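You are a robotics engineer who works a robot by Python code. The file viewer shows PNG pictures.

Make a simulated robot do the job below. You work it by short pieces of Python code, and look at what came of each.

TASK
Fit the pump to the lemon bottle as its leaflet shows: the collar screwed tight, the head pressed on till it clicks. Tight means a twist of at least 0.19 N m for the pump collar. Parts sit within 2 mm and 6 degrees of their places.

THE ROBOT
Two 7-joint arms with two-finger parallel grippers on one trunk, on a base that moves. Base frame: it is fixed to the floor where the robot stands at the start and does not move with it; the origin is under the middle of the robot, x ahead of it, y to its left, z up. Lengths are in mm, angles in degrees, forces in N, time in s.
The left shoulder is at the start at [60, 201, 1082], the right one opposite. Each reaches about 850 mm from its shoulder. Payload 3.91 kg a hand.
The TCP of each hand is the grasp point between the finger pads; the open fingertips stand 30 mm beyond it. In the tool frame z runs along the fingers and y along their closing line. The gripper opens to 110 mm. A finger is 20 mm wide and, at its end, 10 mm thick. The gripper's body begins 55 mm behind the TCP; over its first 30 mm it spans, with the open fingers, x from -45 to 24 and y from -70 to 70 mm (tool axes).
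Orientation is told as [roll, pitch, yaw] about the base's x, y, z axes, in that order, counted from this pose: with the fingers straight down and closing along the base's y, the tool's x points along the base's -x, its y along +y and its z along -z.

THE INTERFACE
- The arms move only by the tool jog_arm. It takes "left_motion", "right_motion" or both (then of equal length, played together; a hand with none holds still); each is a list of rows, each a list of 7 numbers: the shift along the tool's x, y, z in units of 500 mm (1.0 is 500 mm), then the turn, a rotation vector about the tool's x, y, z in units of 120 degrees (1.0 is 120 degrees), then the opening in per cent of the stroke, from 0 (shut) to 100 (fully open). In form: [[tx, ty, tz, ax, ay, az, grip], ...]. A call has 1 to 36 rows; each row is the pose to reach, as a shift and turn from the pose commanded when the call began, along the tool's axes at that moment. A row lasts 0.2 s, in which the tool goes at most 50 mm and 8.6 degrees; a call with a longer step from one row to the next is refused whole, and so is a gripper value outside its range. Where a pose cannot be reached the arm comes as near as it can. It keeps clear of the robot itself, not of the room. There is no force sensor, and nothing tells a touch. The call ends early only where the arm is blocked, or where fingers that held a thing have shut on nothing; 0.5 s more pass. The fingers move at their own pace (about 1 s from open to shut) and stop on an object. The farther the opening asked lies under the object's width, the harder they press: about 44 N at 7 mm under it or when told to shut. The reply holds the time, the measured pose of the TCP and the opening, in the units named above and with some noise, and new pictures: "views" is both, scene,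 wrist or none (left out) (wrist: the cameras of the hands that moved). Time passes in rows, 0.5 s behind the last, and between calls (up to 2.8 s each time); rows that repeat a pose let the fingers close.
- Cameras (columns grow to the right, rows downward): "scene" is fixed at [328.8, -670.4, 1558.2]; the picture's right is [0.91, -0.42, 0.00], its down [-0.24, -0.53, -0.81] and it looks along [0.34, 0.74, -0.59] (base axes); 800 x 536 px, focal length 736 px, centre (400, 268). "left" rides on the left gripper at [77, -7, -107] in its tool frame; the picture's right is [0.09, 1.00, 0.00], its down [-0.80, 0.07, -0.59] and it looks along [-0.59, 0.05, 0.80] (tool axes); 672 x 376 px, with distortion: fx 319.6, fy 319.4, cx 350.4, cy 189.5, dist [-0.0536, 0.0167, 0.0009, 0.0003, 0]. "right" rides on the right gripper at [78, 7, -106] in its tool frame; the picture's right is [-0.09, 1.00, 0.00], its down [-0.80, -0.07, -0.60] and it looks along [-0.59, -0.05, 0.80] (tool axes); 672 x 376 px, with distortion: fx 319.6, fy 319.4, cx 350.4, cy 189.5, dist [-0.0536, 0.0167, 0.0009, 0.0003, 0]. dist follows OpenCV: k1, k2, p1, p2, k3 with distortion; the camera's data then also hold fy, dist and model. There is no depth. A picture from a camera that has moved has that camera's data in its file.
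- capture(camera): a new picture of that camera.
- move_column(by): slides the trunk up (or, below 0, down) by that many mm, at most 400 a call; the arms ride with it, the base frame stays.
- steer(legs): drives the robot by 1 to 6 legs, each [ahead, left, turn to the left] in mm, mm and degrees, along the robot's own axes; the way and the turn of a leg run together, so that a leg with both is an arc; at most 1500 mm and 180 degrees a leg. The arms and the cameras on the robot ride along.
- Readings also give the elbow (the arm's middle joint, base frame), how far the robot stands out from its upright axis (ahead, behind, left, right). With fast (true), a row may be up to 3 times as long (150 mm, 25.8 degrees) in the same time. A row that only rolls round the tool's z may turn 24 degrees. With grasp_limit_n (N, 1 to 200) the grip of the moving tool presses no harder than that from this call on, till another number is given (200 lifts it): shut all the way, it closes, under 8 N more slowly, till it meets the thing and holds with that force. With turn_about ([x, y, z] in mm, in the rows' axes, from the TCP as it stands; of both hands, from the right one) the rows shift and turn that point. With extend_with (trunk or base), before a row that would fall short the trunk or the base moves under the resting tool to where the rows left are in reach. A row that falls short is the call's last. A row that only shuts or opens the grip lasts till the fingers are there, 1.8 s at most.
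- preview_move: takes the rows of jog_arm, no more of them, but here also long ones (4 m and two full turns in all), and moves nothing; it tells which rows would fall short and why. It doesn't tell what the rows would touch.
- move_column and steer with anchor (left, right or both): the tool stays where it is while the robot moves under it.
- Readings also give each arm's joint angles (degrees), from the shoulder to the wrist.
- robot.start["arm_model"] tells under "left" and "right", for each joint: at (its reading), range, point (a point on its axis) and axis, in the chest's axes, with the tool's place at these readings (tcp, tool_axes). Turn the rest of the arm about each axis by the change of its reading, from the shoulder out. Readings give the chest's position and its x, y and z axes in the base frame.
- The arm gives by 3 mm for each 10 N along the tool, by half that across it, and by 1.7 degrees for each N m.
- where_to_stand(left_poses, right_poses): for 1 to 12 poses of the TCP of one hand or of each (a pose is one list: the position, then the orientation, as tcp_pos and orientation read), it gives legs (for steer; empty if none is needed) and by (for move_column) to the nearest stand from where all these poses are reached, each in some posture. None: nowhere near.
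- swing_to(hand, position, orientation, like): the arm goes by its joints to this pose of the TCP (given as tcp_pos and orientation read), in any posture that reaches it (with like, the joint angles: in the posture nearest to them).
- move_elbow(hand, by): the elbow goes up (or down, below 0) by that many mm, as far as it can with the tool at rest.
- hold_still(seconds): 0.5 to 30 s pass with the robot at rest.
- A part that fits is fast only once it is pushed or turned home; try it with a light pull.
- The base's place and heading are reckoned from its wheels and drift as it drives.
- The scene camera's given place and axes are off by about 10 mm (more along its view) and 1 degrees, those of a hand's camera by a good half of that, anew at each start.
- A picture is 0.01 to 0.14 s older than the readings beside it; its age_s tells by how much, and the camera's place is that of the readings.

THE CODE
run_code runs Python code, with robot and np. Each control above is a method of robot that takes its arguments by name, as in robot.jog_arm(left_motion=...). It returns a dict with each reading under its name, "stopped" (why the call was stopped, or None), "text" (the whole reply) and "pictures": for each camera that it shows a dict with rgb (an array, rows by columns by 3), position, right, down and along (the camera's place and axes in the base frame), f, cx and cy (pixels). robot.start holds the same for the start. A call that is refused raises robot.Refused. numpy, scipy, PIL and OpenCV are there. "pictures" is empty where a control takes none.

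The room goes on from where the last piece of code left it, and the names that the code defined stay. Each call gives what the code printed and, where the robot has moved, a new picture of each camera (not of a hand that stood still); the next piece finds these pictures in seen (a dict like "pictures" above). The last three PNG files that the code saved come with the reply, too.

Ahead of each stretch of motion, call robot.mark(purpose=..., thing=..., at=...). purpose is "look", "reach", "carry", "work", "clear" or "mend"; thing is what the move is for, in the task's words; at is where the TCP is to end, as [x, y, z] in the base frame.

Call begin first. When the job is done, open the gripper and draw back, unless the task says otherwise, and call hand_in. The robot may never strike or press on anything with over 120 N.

Request:
begin()

```text
The code runs in /workdir/runs/start0.
time: 0.0
left_tcp_pos: [416.2, 161.2, 1136.4]
left_orientation: [-0.1, 0.0, 0.1]
left_finger_gap: 110.3
left_joint angles: [-23.3, 13.7, -4.2, 94.6, -18.3, 79.0, 23.8]
left_elbow: [133.5, 283.1, 1401.0]
right_tcp_pos: [410.3, -172.2, 1143.2]
right_orientation: [0.0, 0.1, 0.0]
right_finger_gap: 110.0
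right_joint angles: [-10.2, 12.1, 10.3, 94.8, -21.2, 81.2, 25.1]
right_elbow: [130.2, -304.4, 1395.6]
trunk travel left (down, up): [-526.0, 64.0]
robot x, y, heading: [2.3, 1.6, -0.2]
stands out: [465.0, 287.0, 354.0, 375.0]
chest position: [2.4, -0.1, 1081.4]
chest axes: [[1.0, 0.0, -0.0015], [0.0, 1.0, 0.0001], [0.0015, -0.0001, 1.0]]
at 0 s; pictures: scene, right, left
```

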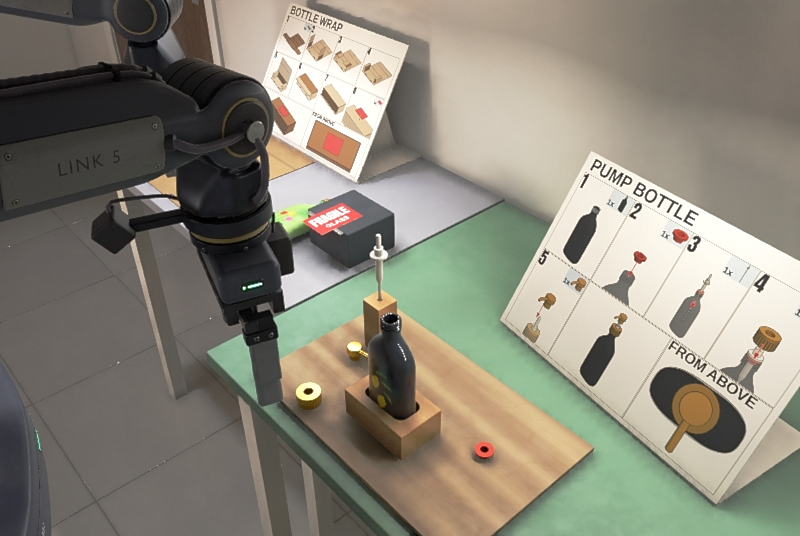

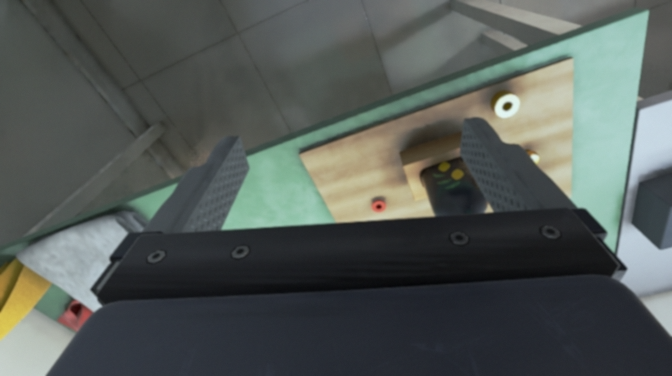

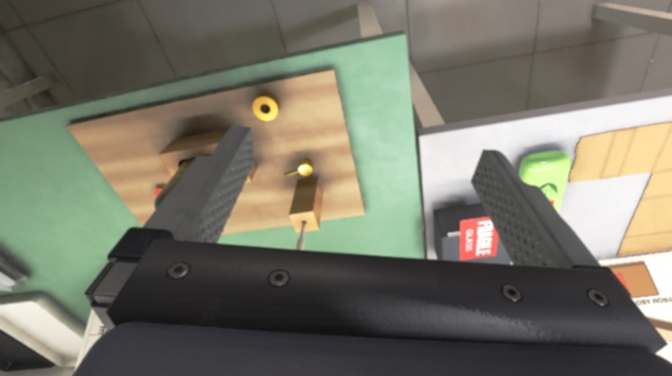

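```python
from PIL import Image
import cv2, os
print(os.getcwd())
S=robot.start
print(S.keys())
for k,v in S['pictures'].items():
    print(k,{a:(b if a!='rgb' else b.shape) for a,b in v.items()})
print(S['arm_model'])
def crop(img,x0,y0,x1,y1,s,name):
    im=Image.fromarray(img[y0:y1,x0:x1]).resize(((x1-x0)*s,(y1-y0)*s),Image.BICUBIC); im.save(name)
sc=S['pictures']['scene']['rgb']
crop(sc,490,140,800,510,4,'a.png')
crop(sc,270,220,520,480,5,'b.png')
```

```text
/workdir/runs/start0
dict_keys(['stopped', 'text', 'time', 'left_tcp_pos', 'left_orientation', 'left_finger_gap', 'left_joint angles', 'left_elbow', 'right_tcp_pos', 'right_orientation', 'right_finger_gap', 'right_joint angles', 'right_elbow', 'trunk travel left (down, up)', 'robot x, y, heading', 'stands out', 'chest position', 'chest axes', 'pictures', 'arm_model'])
scene {'position': array([ 328.8, -670.4, 1558.2]), 'right': array([ 0.9088, -0.4173,  0.    ]), 'down': array([-0.2445, -0.5325, -0.8104]), 'along': array([ 0.3381,  0.7365, -0.5859]), 'f': 736.3, 'cx': 400.0, 'cy': 268.0, 'age_s': 0.092, 'rgb': (536, 800, 3)}
right {'position': array([ 333.6, -164.1, 1248.5]), 'right': array([8.750e-02, 9.962e-01, 3.000e-04]), 'down': array([ 0.8015, -0.0705,  0.5938]), 'along': array([ 0.5916, -0.0517, -0.8046]), 'f': 319.6, 'cx': 350.4, 'cy': 189.5, 'fy': 319.4, 'dist': array([-0.0536,  0.0167,  0.0009,  0.0003,  0.    ]), 'model': 'radial', 'age_s': 0.093, 'rgb': (376, 672, 3)}
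left {'position': array([ 338.8,  152.8, 1244. ]), 'right': array([-8.90e-02,  9.96e-01, -2.00e-04]), 'down': array([0.8015, 0.0718, 0.5937]), 'along': array([ 0.5914,  0.0527, -0.8046]), 'f': 319.6, 'cx': 350.4, 'cy': 189.5, 'fy': 319.4, 'dist': array([-0.0536,  0.0167,  0.0009,  0.0003,  0.    ]), 'model': 'radial', 'age_s': 0.084, 'rgb': (376, 672, 3)}
{'left': {'at': [-23.3, 13.73, -4.2, 94.62, -18.26, 79.01, 23.82], 'range': [[-129.0, 129.0], [-84.0, 118.0], [-147.0, 147.0], [2.0, 152.0], [-164.0, 164.0], [-115.0, 115.0], [-172.0, 172.0]], 'point': [[58.6, 146.3, -150.9], [58.4, 201.5, 0.3], [80.3, 226.3, 96.1], [131.6, 284.3, 319.7], [221.3, 244.7, 300.9], [411.9, 160.6, 260.9], [412.1, 160.6, 190.9]], 'axis': [[-0.0014, 0.343, 0.9394], [0.396, 0.8628, -0.3144], [-0.2166, -0.245, -0.945], [0.3295, 0.8929, -0.307], [-0.8985, 0.3964, 0.1885], [0.4038, 0.9149, 0.0008], [-0.0023, 0.0001, 1.0]], 'slides': [False, False, False, False, False, False, False], 'tcp': [412.4, 160.6, 55.9], 'tool_axes': [[-1.0, -0.0002, -0.0023], [-0.0002, 1.0, -0.0001], [0.0023, -0.0001, -1.0]]}, 'right': {'at': [-10.19, 12.11, 10.25, 94.79, -21.16, 81.17, 25.12], 'range': [[-129.0, 129.0], [-84.0, 118.0], [-147.0, 147.0], [2.0, 152.0], [-164.0, 164.0], [-115.0, 115.0], [-172.0, 172.0]], 'point': [[58.6, -146.2, -150.9], [58.4, -201.3, 0.3], [79.2, -231.8, 94.8], [127.7, -302.9, 315.2], [217.1, -261.1, 300.0], [407.0, -172.2, 267.8], [407.2, -172.2, 197.8]], 'axis': [[0.0014, 0.3429, -0.9394], [-0.1773, 0.9246, 0.3372], [0.2051, -0.3004, 0.9315], [-0.3458, 0.8681, 0.3561], [0.8953, 0.4188, -0.1517], [-0.4238, 0.9057, -0.0007], [0.002, 0.0002, -1.0]], 'slides': [False, False, False, False, False, False, False], 'tcp': [407.5, -172.2, 62.8], 'tool_axes': [[-1.0, 0.0007, -0.002], [0.0007, 1.0, 0.0001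], [0.002, 0.0002, -1.0]]}}
at 0 s; pictures: a.png, b.png
```

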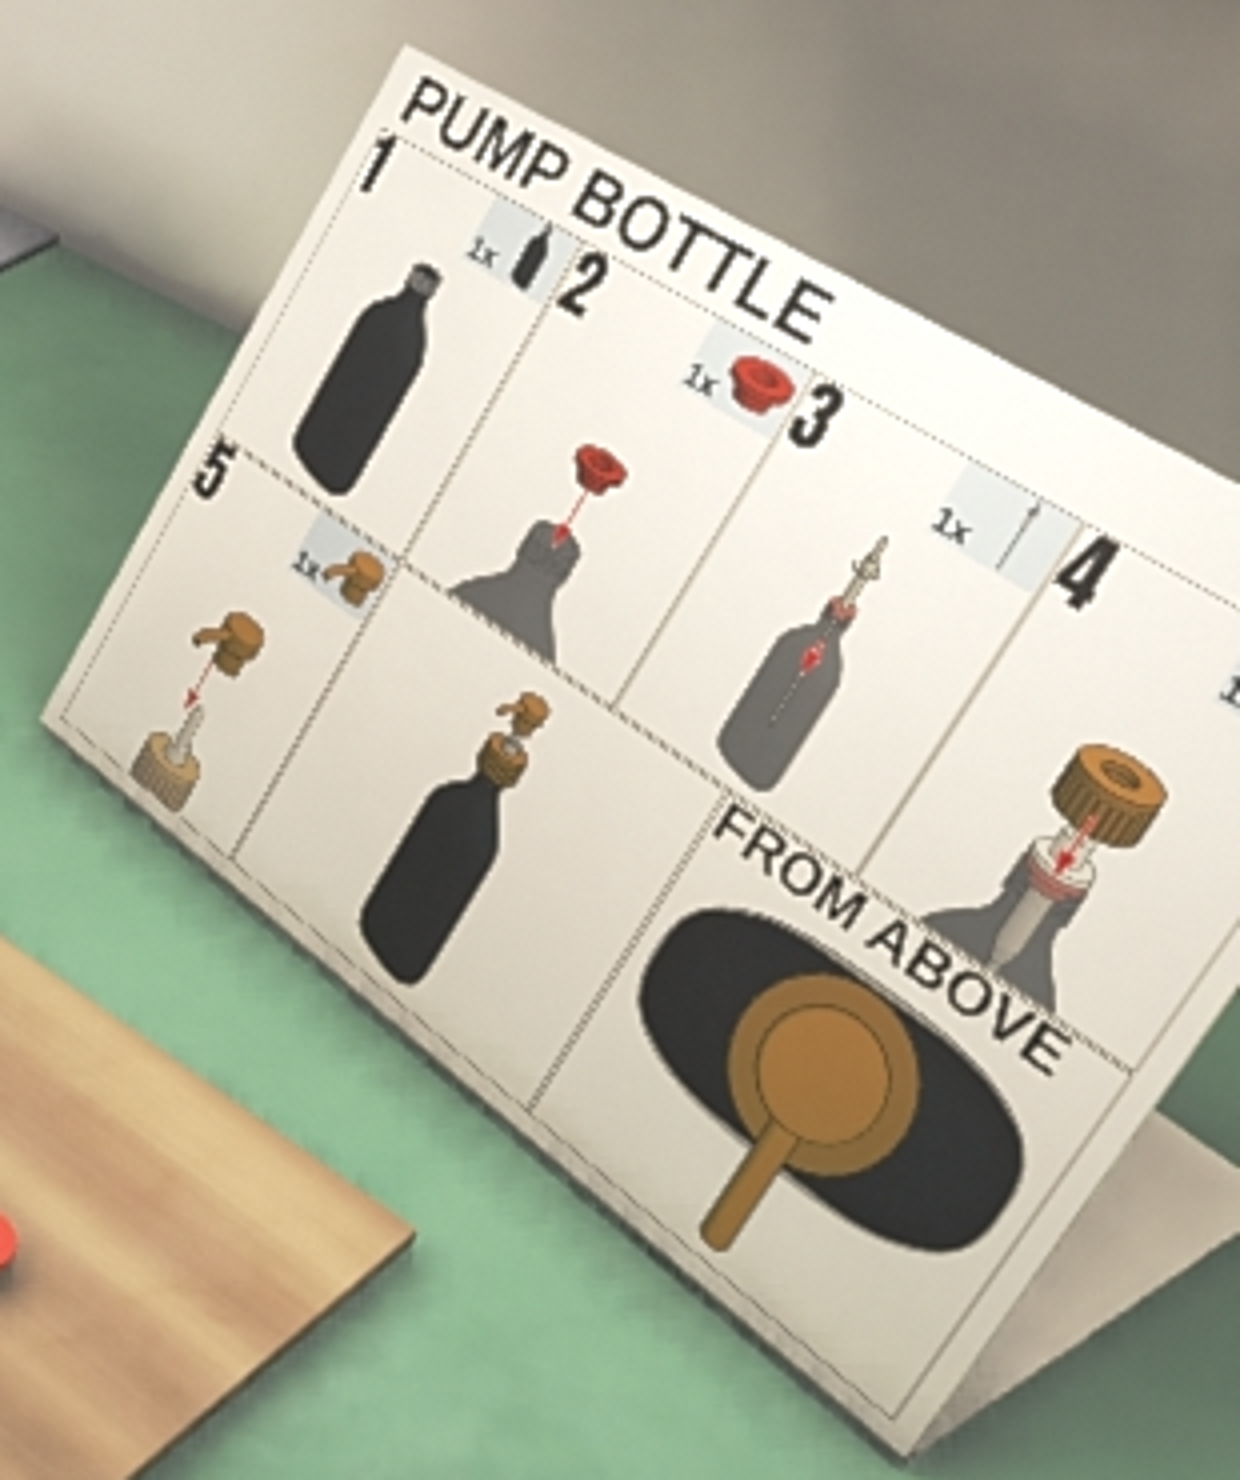

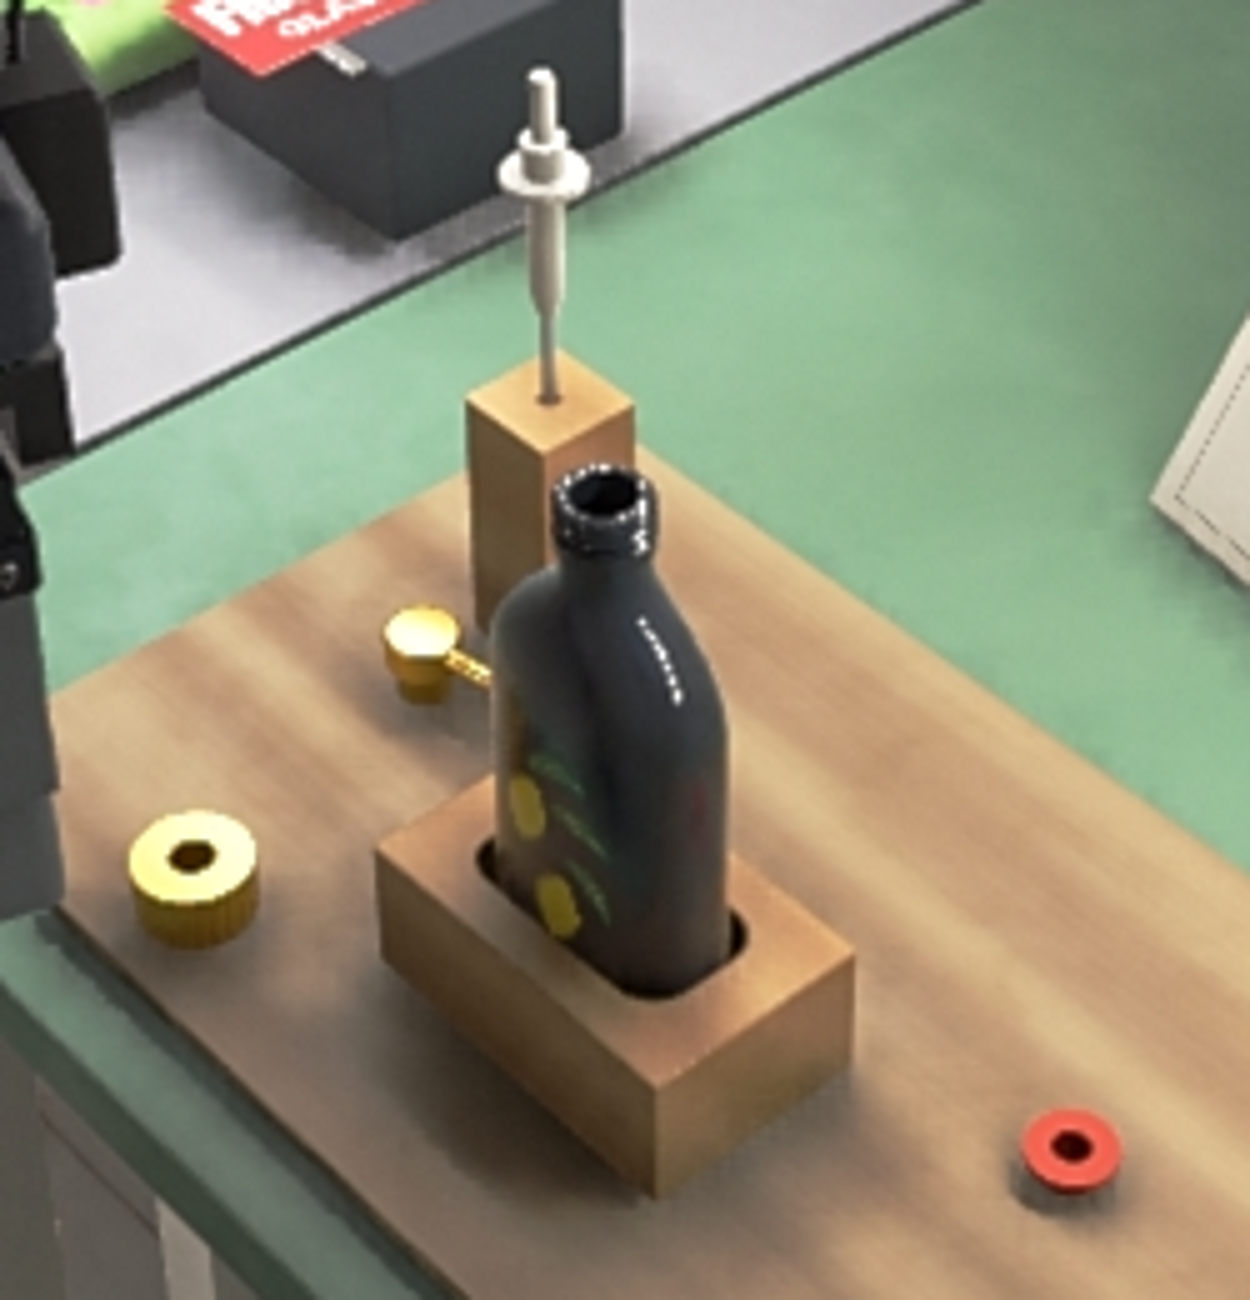

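```python
def avg(cam,n=8):
    ps=[robot.capture(camera=cam)['pictures'][cam] for i in range(n)]
    p=dict(ps[-1]); p['rgb']=np.clip(np.mean([q['rgb'].astype(float) for q in ps],0),0,255).round().astype(np.uint8)
    for k in ['position','right','down','along']:
        p[k]=np.mean([q[k] for q in ps],0)
    return p
r=robot.capture(camera='scene'); print(r['text'])
P0={c:avg(c,6) for c in ['scene','left','right']}
sc=P0['scene']['rgb']
src=np.float32([[591.3,151.2],[500.3,319.5],[716.3,504.3],[800,235+0]])
# use inner corners
src=np.float32([[586,173],[505.5,319.5],[713.5,494.5],[772.8,407.5]])
dst=np.float32([[50,150],[50,950],[1350,950],[1350,550]])
H=cv2.getPerspectiveTransform(src,dst)
Image.fromarray(cv2.warpPerspective(sc,H,(1400,1000),flags=cv2.INTER_CUBIC)).save('a.png')
crop(P0['left']['rgb'],50,40,400,270,4,'b.png')
crop(P0['right']['rgb'],280,30,630,260,4,'c.png')
print(robot.capture(camera='scene')['text'])
```

```text
taken
taken
at 0 s; pictures: a.png, b.png, c.png
```

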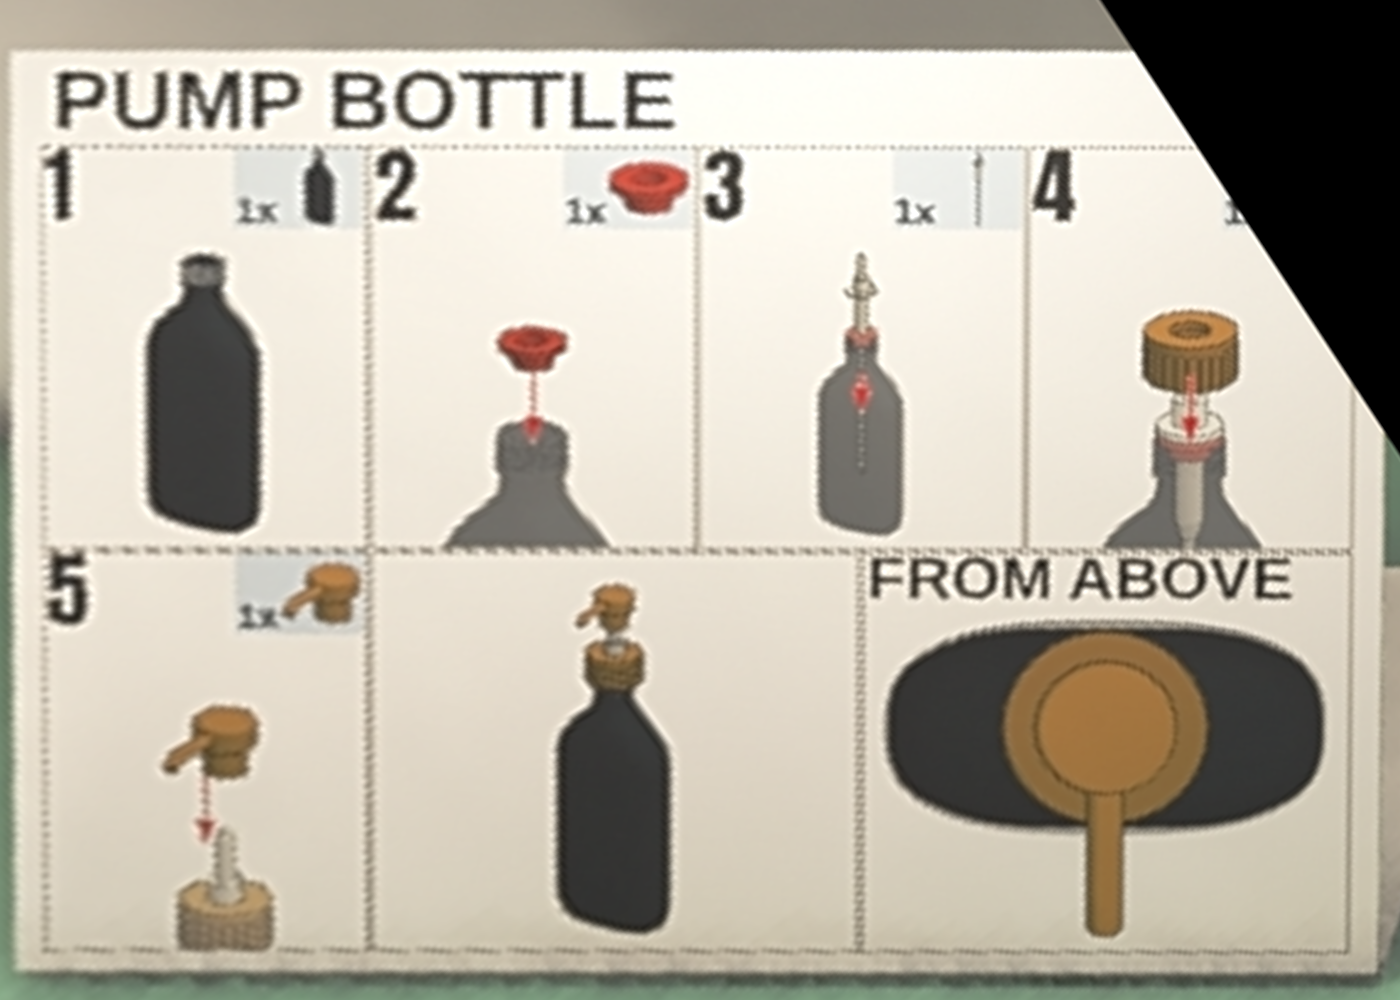

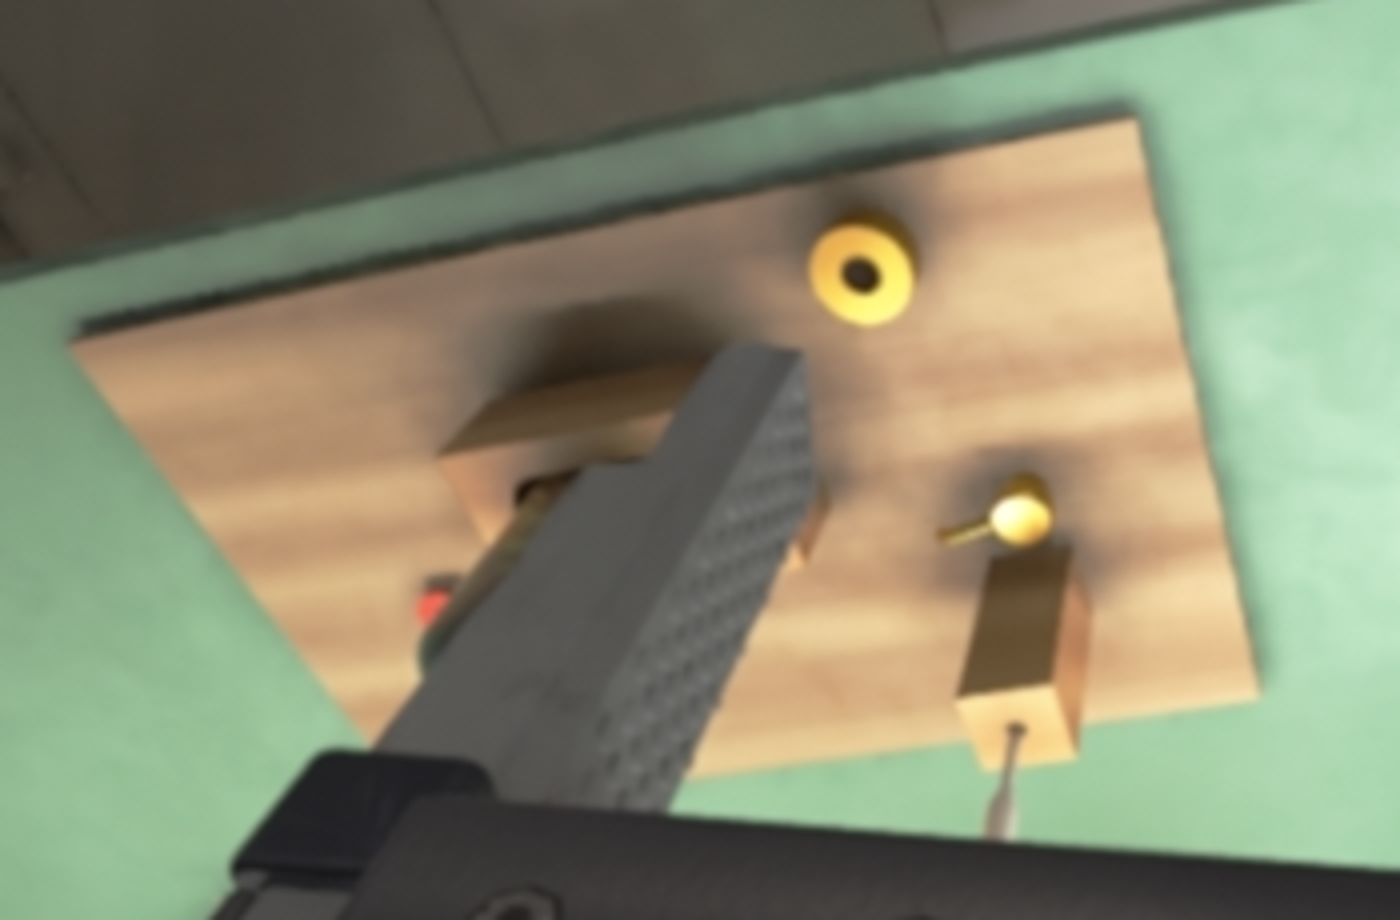

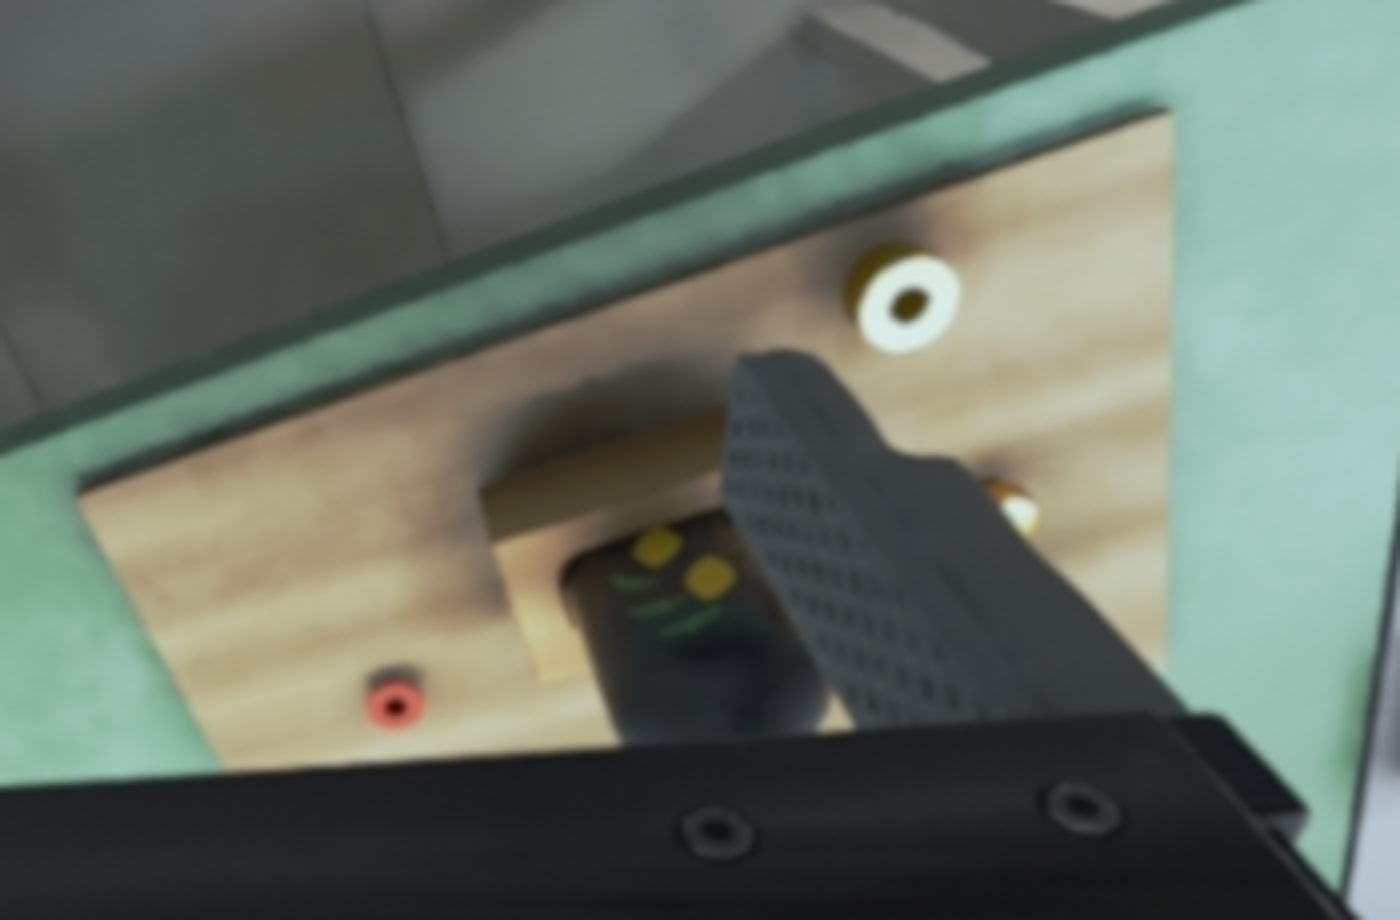

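```python
from scipy.spatial.transform import Rotation as Rot
from scipy.optimize import least_squares
np.set_printoptions(precision=2,suppress=True,linewidth=160)
def camR(p): 
    R=np.array([p['right'],p['down'],p['along']]).T
    U,_,Vt=np.linalg.svd(R); return U@Vt
def proj(p,X,corr=None):
    R=camR(p); t=np.array(p['position'],float)
    if corr is not None:
        t=t+R@corr[:3]; R=R@Rot.from_rotvec(np.radians(corr[3:6])).as_matrix()
    Xc=(np.atleast_2d(X)-t)@R
    x=Xc[:,0]/Xc[:,2]; y=Xc[:,1]/Xc[:,2]
    if 'dist' in p:
        k1,k2,p1,p2,k3=p['dist']; r2=x*x+y*y; g=1+k1*r2+k2*r2*r2
        x,y=x*g+2*p1*x*y+p2*(r2+2*x*x), y*g+p1*(r2+2*y*y)+2*p2*x*y
    return np.c_[p['cx']+p['f']*x, p['cy']+p.get('fy',p['f'])*y]
def ray(p,uv,corr=None):
    R=camR(p); t=np.array(p['position'],float)
    if corr is not None:
        t=t+R@corr[:3]; R=R@Rot.from_rotvec(np.radians(corr[3:6])).as_matrix()
    K=np.array([[p['f'],0,p['cx']],[0,p.get('fy',p['f']),p['cy']],[0,0,1.]])
    xy=cv2.undistortPoints(np.array([[uv]],float),K,np.array(p.get('dist',np.zeros(5)),float))[0,0]
    d=R@np.array([xy[0],xy[1],1]); return t,d/np.linalg.norm(d)
def tri(rays):
    A=sum(np.eye(3)-np.outer(d,d) for t,d in rays); b=sum((np.eye(3)-np.outer(d,d))@t for t,d in rays)
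    X=np.linalg.solve(A,b); return X,[np.linalg.norm(np.cross(X-t,d)) for t,d in rays]
def onz(p,uv,z,corr=None):
    t,d=ray(p,uv,corr); return t+d*(z-t[2])/d[2]
V={'s0':('scene',P0['scene']),'l0':('left',P0['left']),'r0':('right',P0['right'])}
OBS={'collar':{'s0':(308.4,391.2),'l0':(265.25,108.5),'r0':(507.25,106)},
'head':{'s0':(354.2,346.2),'l0':(305.25,169.5)},
'red':{'s0':(484.2,449.2),'r0':(378.75,206.5)},
'bA':{'l0':(334.25,69.5),'r0':(573,57.5)},
'bB':{'l0':(67.5,126.25),'r0':(299.5,153.5)},
'hole':{'s0':(379.6,300),'l0':(304,222.5)},
'hNR':{'s0':(401.4,437.4),'l0':(160,153.75),'r0':(404,165.75)},
'hNRb':{'s0':(401.4,459.8),'l0':(173,140),'r0':(400,152.8)},
'hFR':{'s0':(441,410.2),'r0':(415.2,200.5)},
'tab':{'s0':(207,352),'l0':(405.5,33.5),'r0':(648.5,11)},
'pNR':{'s0':(379,310.8),'l0':(289.3,214.5)},
'pNL':{'s0':(363.2,300.2),'l0':(313.3,211)},
'pFR':{'s0':(397,301),'l0':(296,232.7)},
}
for k,o in OBS.items():
    print(k,*tri([ray(V[v][1],uv) for v,uv in o.items()]))
def BA(OBS,V,verbose=True,sig=0.5):
    names=list(OBS); cams=['scene','left','right']
    X0=np.array([tri([ray(V[v][1],uv) for v,uv in OBS[k].items()])[0] for k in names])
    def res(x):
        C={c:x[6*i:6*i+6] for i,c in enumerate(cams)}; X=x[18:].reshape(-1,3); r=[]
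        for k,Xk in zip(names,X):
            for v,uv in OBS[k].items():
                r+=list((proj(V[v][1],Xk,C[V[v][0]])[0]-uv)/sig)
        r+=list(C['scene']/[7,7,12,.6,.6,.6])+list(C['left']/[3.5,3.5,5,.35,.35,.35])+list(C['right']/[3.5,3.5,5,.35,.35,.35])
        return np.array(r)
    s=least_squares(res,np.r_[np.zeros(18),X0.ravel()],loss='soft_l1',f_scale=2)
    C={c:s.x[6*i:6*i+6] for i,c in enumerate(cams)}; X=dict(zip(names,s.x[18:].reshape(-1,3)))
    sd=np.sqrt(np.diag(np.linalg.inv(s.jac.T@s.jac)))
    if verbose:
        for i,c in enumerate(cams): print(c,C[c],sd[6*i:6*i+6])
        for i,k in enumerate(names): print(k,X[k],sd[18+3*i:21+3*i],{v:tuple(np.round(proj(V[v][1],X[k],C[V[v][0]])[0]-uv,1).tolist()) for v,uv in OBS[k].items()})
    return C,X
C,X=BA(OBS,V)
crop(sc,190,230,330,420,6,'a.png')
crop(sc,350,225,420,345,10,'b.png')
crop(sc,460,430,510,470,20,'c.png')
```

```text
collar [521.19  47.01 816.41] [np.float64(3.3811266387324763), np.float64(1.895211754763891), np.float64(3.500173777626122)]
head [612.5  105.8  821.72] [np.float64(3.437861608004632), np.float64(3.4378616080046283)]
red [ 688.09 -146.14  820.72] [np.float64(0.6760694177830929), np.float64(0.6760694177831611)]
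bA [470.64 141.44 782.1 ] [np.float64(0.7202618536023607), np.float64(0.7202618536020751)]
bB [ 583.84 -268.6   798.73] [np.float64(0.9021056471354819), np.float64(0.902105647135521)]
hole [658.   111.84 892.  ] [np.float64(4.766410143964425), np.float64(4.766410143964318)]
hNR [ 592.1  -104.88  844.91] [np.float64(1.5725069432073657), np.float64(1.2310863763129565), np.float64(2.142328515969605)]
hNRb [ 592.64 -105.2   802.66] [np.float64(2.1597407132787434), np.float64(1.6989376668045997), np.float64(3.3138670758041227)]
hFR [654.09 -89.69 852.79] [np.float64(0.8239122298865629), np.float64(0.8239122298866108)]
tab [415.38 233.32 775.19] [np.float64(3.9289662602273245), np.float64(1.1400940799858337), np.float64(4.783159346296245)]
pNR [647.3   90.43 890.04] [np.float64(3.8083168496259563), np.float64(3.8083168496259843)]
pNL [637.39 124.87 888.86] [np.float64(4.660813575230098), np.float64(4.660813575230108)]
pFR [680.37  99.71 891.57] [np.float64(4.784030573034735), np.float64(4.784030573034711)]
scene [ -2.98   0.05 -10.91   0.34   0.4    0.27] [ 5.81  5.83 10.15  0.35  0.33  0.34]
left [-1.33 -1.09  7.35  0.03 -0.04 -0.39] [3.38 2.96 4.39 0.31 0.32 0.26]
right [ 1.58  1.38 -4.72  0.12  0.31  0.16] [3.12 2.92 4.48 0.3  0.33 0.26]
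collar [521.27  49.22 821.45] [4.54 3.41 7.43] {'s0': (0.1, 0.1), 'l0': (-0.0, -0.2), 'r0': (0.2, 0.2)}
head [613.91 105.85 825.25] [5.57 3.82 7.63] {'s0': (-0.0, 0.1), 'l0': (0.0, 0.1)}
red [ 695.76 -140.63  813.92] [6.41 3.98 7.92] {'s0': (0.0, -0.0), 'r0': (-0.0, -0.0)}
bA [466.38 139.64 798.72] [4.29 3.98 7.95] {'l0': (0.0, -0.4), 'r0': (0.0, 0.4)}
bB [ 585.02 -264.71  799.37] [5.66 5.1  8.88] {'l0': (0.0, -0.3), 'r0': (0.0, 0.3)}
hole [660.1  112.56 893.72] [5.93 3.76 6.72] {'s0': (0.1, -0.2), 'l0': (-0.0, -0.2)}
hNR [ 594.22 -101.6   844.94] [5.1  3.42 7.17] {'s0': (-0.3, 0.2), 'l0': (0.1, 0.4), 'r0': (-0.1, 0.0)}
hNRb [ 594.53 -102.07  802.8 ] [5.21 3.52 7.8 ] {'s0': (0.0, -0.0), 'l0': (-0.0, 0.6), 'r0': (-0.1, -0.7)}
hFR [661.4  -82.75 846.72] [5.93 3.6  7.42] {'s0': (0.0, -0.0), 'r0': (-0.0, -0.1)}
tab [414.8  227.83 790.25] [4.14 4.9  8.43] {'s0': (0.0, 0.1), 'l0': (-0.1, 0.2), 'r0': (0.0, -0.2)}
pNR [649.33  91.31 891.78] [5.76 3.62 6.69] {'s0': (-0.1, 0.2), 'l0': (0.0, 0.2)}
pNL [639.08 125.29 891.26] [5.72 3.82 6.74] {'s0': (0.1, -0.2), 'l0': (-0.0, -0.2)}
pFR [682.9  100.65 892.67] [6.18 3.73 6.75] {'s0': (0.1, -0.2), 'l0': (-0.0, -0.2)}
at 0 s; pictures: a.png, b.png, c.png
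```

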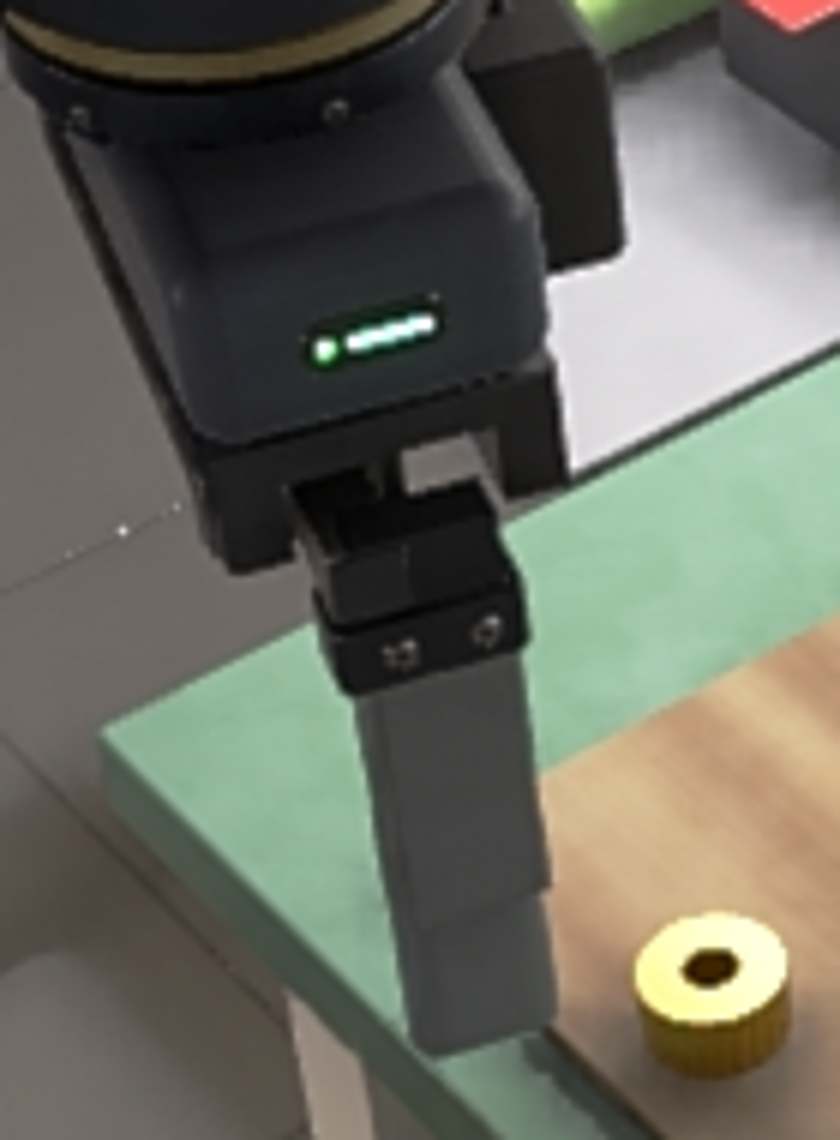

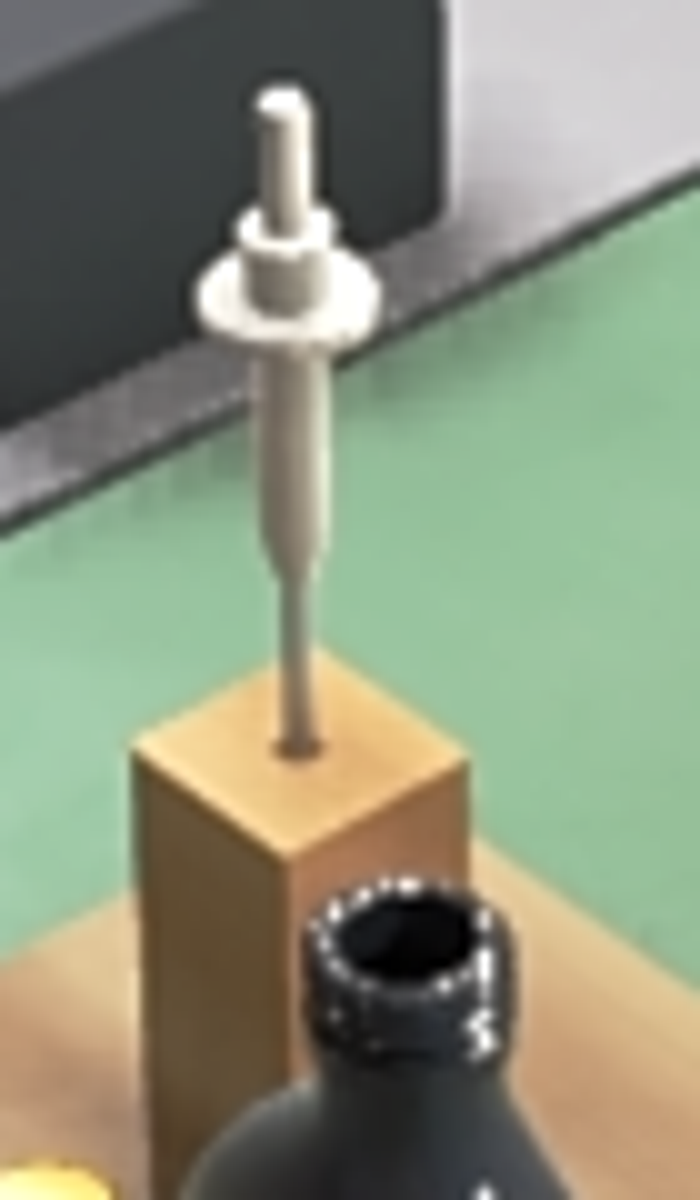

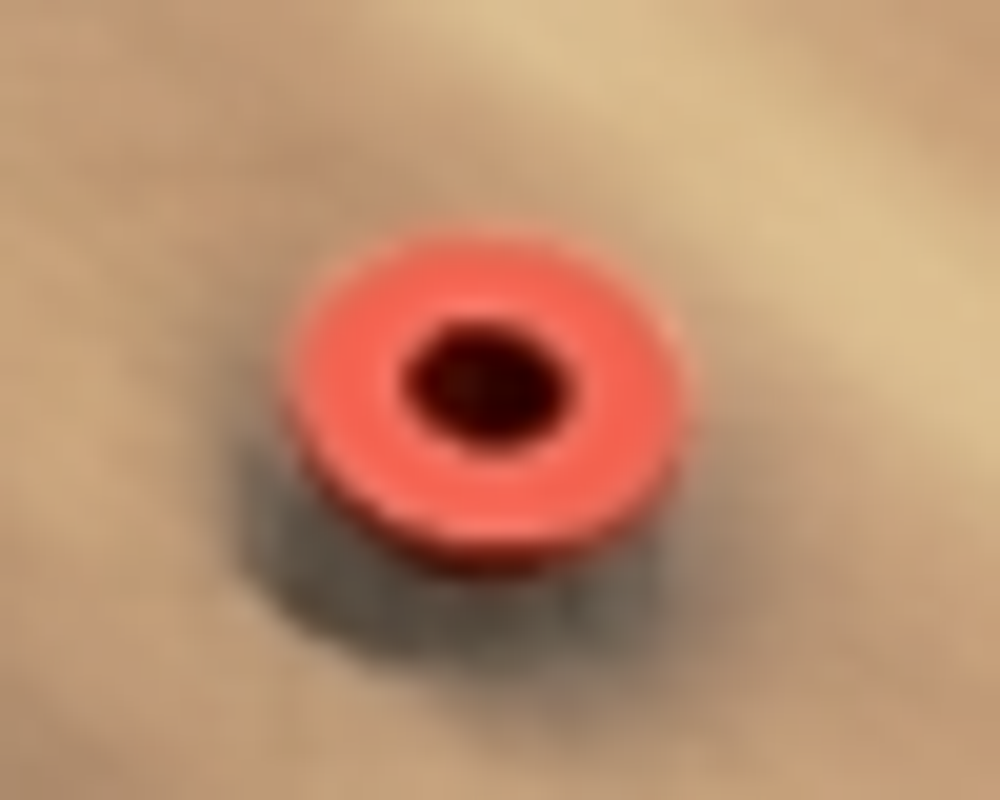

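```python
ps=P0['scene']; cs=C['scene']
hNL=onz(ps,(345.2,390),845.5,cs); print(hNL, np.linalg.norm(hNL-X['hNR']))
cen=(hNL+X['hFR'])/2; print(cen)
def onvert(p,uv,xy,corr=None):
    t,d=ray(p,uv,corr); s=np.dot(np.array(xy[:2])-t[:2],d[:2])/np.dot(d[:2],d[:2]); return t+s*d
print('neck',onvert(ps,(390.8,318.3),cen,cs))
for n,uv in dict(top=(378.3,235.2),boss=(378.6,247.6),flange=(378.9,254.3),bodyend=(379.4,280),coneend=(379.5,283)).items():
    q=onvert(ps,uv,X['hole'],cs); print(n,q,'mm/px',np.dot(q-ps['position'],ps['along'])/736)
noz=onz(P0['left'],(285,174.3),821,C['left']); d=noz-X['head']; print(noz,np.degrees(np.arctan2(d[1],d[0])),np.linalg.norm(d))
for i in range(4):
    r=robot.capture(camera='right'); print(r.keys(), r['pictures']['right']['position'], r['pictures']['right']['along']*100)
a=robot.capture(camera='right')['pictures']['right']['rgb'].astype(float);b=robot.capture(camera='right')['pictures']['right']['rgb'].astype(float); print((a-b).std())
r=robot.where_to_stand(left_poses=[[660,112,1000,0,0,16],[660,112,1180,0,0,16],[612,-35,1190,0,0,16],[612,-35,1000,0,0,16],[614,106,845,0,0,106],[521,49,835,0,0,16]],right_poses=[[696,-141,835,0,0,16],[612,-35,1020,0,0,16]])
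print(r)
```

```text
[561.     6.76 845.5 ] 113.34597213968942
[611.2  -37.99 846.11]
neck [610.23 -37.56 987.64]
top [ 659.94  112.63 1007.48] mm/px 1.3740843795561373
boss [660.01 112.6  986.73] mm/px 1.3906026546715393
flange [660.22 112.51 975.31] mm/px 1.3997003462007527
bodyend [660.2  112.52 930.14] mm/px 1.4356622974953788
coneend [660.26 112.49 924.71] mm/px 1.4399817218272992
[628.61  73.72 821.  ] -65.41533964874101 35.590119054001754
dict_keys(['stopped', 'text', 'taken', 'pictures']) [ 333.6 -164.1 1248.5] [ 59.16  -5.17 -80.46]
dict_keys(['stopped', 'text', 'taken', 'pictures']) [ 333.6 -164.1 1248.5] [ 59.16  -5.17 -80.46]
dict_keys(['stopped', 'text', 'taken', 'pictures']) [ 333.6 -164.1 1248.5] [ 59.16  -5.17 -80.46]
dict_keys(['stopped', 'text', 'taken', 'pictures']) [ 333.6 -164.1 1248.5] [ 59.16  -5.17 -80.46]
1.7188032126778603
{'stopped': None, 'text': 'legs: [[225.0, -75.0, 0.0]]\nby: 0.0', 'legs': [[225.0, -75.0, 0.0]], 'by': 0.0, 'pictures': {}}
at 0 s; pictures: scene
```

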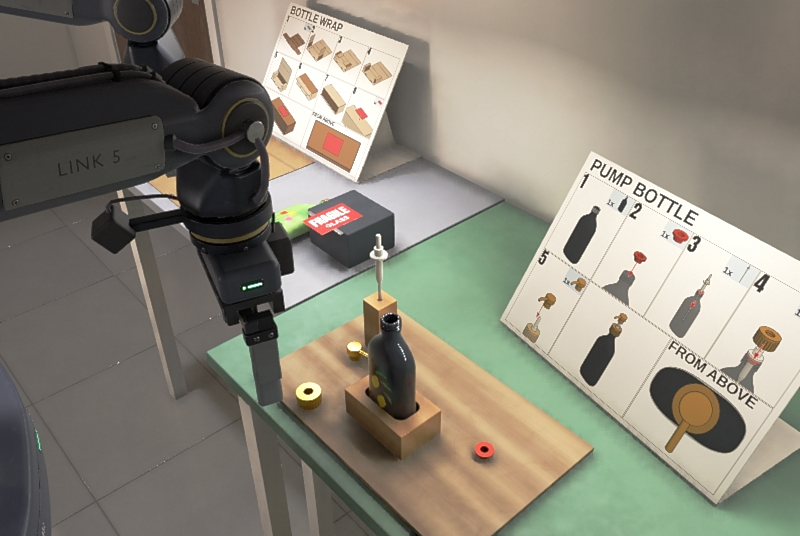

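```python
AM=S['arm_model']
R0=np.diag([-1.,1,-1])
def ori2R(o): return Rot.from_euler('xyz',o,degrees=True).as_matrix()@R0
def R2ori(R): return Rot.from_matrix(R@R0).as_euler('xyz',degrees=True)
def FK(h,q,full=False):
    m=AM[h]; R=np.eye(3); t=np.zeros(3); pts=[]
    for i in range(7):
        a=np.array(m['axis'][i]); a/=np.linalg.norm(a); p=np.array(m['point'][i])
        Ri=Rot.from_rotvec(a*np.radians(q[i]-m['at'][i])).as_matrix()
        pts.append(R@p+t)
        t=t+R@(p-Ri@p); R=R@Ri
    T=R@np.array(m['tcp'])+t; RR=R@np.array(m['tool_axes']).T
    return (T,RR,pts) if full else (T,RR)
def IK(h,pos,ori,stand,q0=None):
    Rb=Rot.from_euler('z',stand[2],degrees=True).as_matrix(); tb=np.array([stand[0],stand[1],1081.4+stand[3]])
    p=Rb.T@(np.array(pos)-tb); R=Rb.T@ori2R(ori); rg=np.array(AM[h]['range']); 
    q0=np.array(AM[h]['at'] if q0 is None else q0)
    def f(q):
        T,RR=FK(h,q); return np.r_[T-p,300*Rot.from_matrix(RR@R.T).as_rotvec(),0.01*(q-q0)]
    s=least_squares(f,q0,bounds=(rg[:,0]+1,rg[:,1]-1))
    return s.x,np.linalg.norm(s.fun[:6]),Rb@FK(h,s.x,True)[2][3]+tb
LP=[[660,112,1020,0,0,16],[660,112,1200,0,0,16],[612,-37,1225,0,0,16],[612,-37,1020,0,0,16],[614,106,845,0,0,115],[521,49,835,0,0,16]]
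RP=[[696,-141,835,0,0,16],[612,-37,1030,0,0,16]]
for st in [(120,-60,0,0),(160,-100,8,0),(170,-130,16,0),(200,-160,16,0)]:
    print(st,'edge dist',(st[0]-415)*.96+(st[1]-228)*.281)
    for h,PP in (('left',LP),('right',RP)):
        for p in PP:
            q,e,el=IK(h,p[:3],p[3:],st); print('  ',h,p,q.round(),round(e,1),el.round())
```

```text
(120, -60, 0, 0) edge dist -364.128
   left [660, 112, 1020, 0, 0, 16] [-14.  39.  -8.  79. -16.  67.  30.] 0.0 [ 382.  183. 1348.]
   left [660, 112, 1200, 0, 0, 16] [-19.  34.  -7.  53. -16.  97.  28.] 0.0 [ 358.  178. 1366.]
   left [612, -37, 1225, 0, 0, 16] [-36.  38.  -4.  52. -14. 100.  46.] 0.0 [ 348.  119. 1373.]
   left [612, -37, 1020, 0, 0, 16] [-31.  43.  -7.  82. -15.  65.  49.] 0.0 [ 374.  117. 1356.]
   left [614, 106, 845, 0, 0, 115] [-28.  57. -36.  95.  16.  37. 107.] 0.0 [ 429.   81. 1300.]
   left [521, 49, 835, 0, 0, 16] [-26.  50. -17. 113. -16.  24.  45.] 0.0 [ 411.  111. 1325.]
   right [696, -141, 835, 0, 0, 16] [ -7.  66.   7.  70. -33.  53.  16.] 0.0 [ 484. -273. 1227.]
   right [612, -37, 1030, 0, 0, 16] [-24.  47.  12.  76. -27.  71.  29.] 0.0 [ 403. -246. 1334.]
(160, -100, 8, 0) edge dist -336.96799999999996
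   left [660, 112, 1020, 0, 0, 16] [-17.  38.  -6.  82. -17.  66.  28.] 0.0 [ 381.  169. 1353.]
   left [660, 112, 1200, 0, 0, 16] [-22.  33.  -5.  57. -16.  96.  25.] 0.0 [ 354.  162. 1372.]
   left [612, -37, 1225, 0, 0, 16] [-39.  35.  -2.  59. -15.  98.  44.] 0.0 [ 341.  110. 1384.]
   left [612, -37, 1020, 0, 0, 16] [-34.  40.  -4.  88. -16.  63.  47.] 0.0 [ 373.  107. 1366.]
   left [614, 106, 845, 0, 0, 115] [-31.  57. -35.  98.  16.  35. 103.] 0.0 [ 440.   69. 1306.]
   left [521, 49, 835, 0, 0, 16] [-28.  49. -16. 117. -19.  22.  43.] 0.0 [ 419.  101. 1330.]
   right [696, -141, 835, 0, 0, 16] [ -6.  58.   4.  86. -34.  45.  26.] 0.0 [ 532. -287. 1262.]
   right [612, -37, 1030, 0, 0, 16] [-24.  40.  11.  87. -26.  67.  38.] 0.0 [ 443. -270. 1356.]
(170, -130, 16, 0) edge dist -335.798
   left [660, 112, 1020, 0, 0, 16] [-19.  43.  -4.  76. -18.  68.  24.] 0.0 [ 374.  153. 1342.]
   left [660, 112, 1200, 0, 0, 16] [-25.  39.  -3.  51. -17.  98.  21.] 0.0 [ 352.  139. 1360.]
   left [612, -37, 1225, 0, 0, 16] [-41.  38.  -0.  56. -15.  99.  40.] 0.0 [ 331.   88. 1379.]
   left [612, -37, 1020, 0, 0, 16] [-36.  43.  -2.  85. -17.  64.  43.] 0.0 [ 362.   91. 1360.]
   left [614, 106, 845, 0, 0, 115] [-32.  59. -32.  94.  12.  37. 102.] 0.0 [ 430.   64. 1298.]
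   left [521, 49, 835, 0, 0, 16] [-28.  51. -13. 114. -22.  24.  40.] 0.0 [ 405.  101. 1325.]
   right [696, -141, 835, 0, 0, 16] [ -3.  53.   1.  93. -33.  40.  30.] 0.0 [ 556. -287. 1278.]
   right [612, -37, 1030, 0, 0, 16] [-22.  36.   9.  92. -25.  66.  43.] 0.0 [ 465. -280. 1364.]
(200, -160, 16, 0) edge dist -315.428
   left [660, 112, 1020, 0, 0, 16] [-17.  37.  -5.  83. -18.  65.  21.] 0.0 [ 378.  139. 1355.]
   left [660, 112, 1200, 0, 0, 16] [-23.  32.  -4.  59. -17.  96.  19.] 0.0 [ 350.  127. 1375.]
   left [612, -37, 1225, 0, 0, 16] [-39.  30.   0.  66. -15.  97.  39.] 0.0 [ 327.   85. 1393.]
   left [612, -37, 1020, 0, 0, 16] [-34.  37.  -2.  94. -18.  61.  42.] 0.0 [ 366.   83. 1375.]
   left [614, 106, 845, 0, 0, 115] [-30.  56. -33. 100.  13.  34.  97.] 0.0 [ 450.   52. 1310.]
   left [521, 49, 835, 0, 0, 16] [-26.  48. -16. 121. -23.  20.  37.] 0.0 [ 423.   87. 1334.]
   right [696, -141, 835, 0, 0, 16] [ -9.  53.   0.  96. -33.  38.  36.] 0.0 [ 578. -294. 1285.]
   right [612, -37, 1030, 0, 0, 16] [-27.  37.  10.  92. -25.  65.  48.] 0.0 [ 489. -292. 1366.]
at 0 s; pictures: none, as the robot has not moved
```

```python
robot.mark(purpose='reach',thing='red neck insert of the pump',at=[590,-213,1143])
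r=robot.steer(legs=[[152,-111,8]]); print(r['text'])
LAST=r
P1={c:avg(c,6) for c in ['scene','left','right']}
crop(P1['left']['rgb'],0,0,672,260,2,'a.png'); crop(P1['right']['rgb'],0,0,672,260,2,'b.png')
```

```text
time: 1.9
left_tcp_pos: [554.0, 113.9, 1136.1]
left_orientation: [0.0, 0.1, 7.7]
left_finger_gap: 110.3
left_joint angles: [-23.2, 13.8, -4.2, 94.4, -18.2, 79.1, 23.7]
left_elbow: [256.7, 198.2, 1401.6]
right_tcp_pos: [594.1, -217.0, 1143.3]
right_orientation: [0.0, 0.3, 7.8]
right_finger_gap: 110.0
right_joint angles: [-10.2, 12.2, 10.2, 94.7, -21.1, 81.3, 25.1]
right_elbow: [336.5, -386.2, 1397.2]
trunk travel left (down, up): [-526.0, 64.0]
robot x, y, heading: [164.7, -101.2, 8.0]
stands out: [466.0, 287.0, 354.0, 376.0]
chest position: [164.4, -102.1, 1082.1]
chest axes: [[0.9907, 0.136, -0.0019], [-0.136, 0.9907, 0.0002], [0.0019, 0.0, 1.0]]
at 2 s; pictures: scene, right, left, a.png, b.png
```

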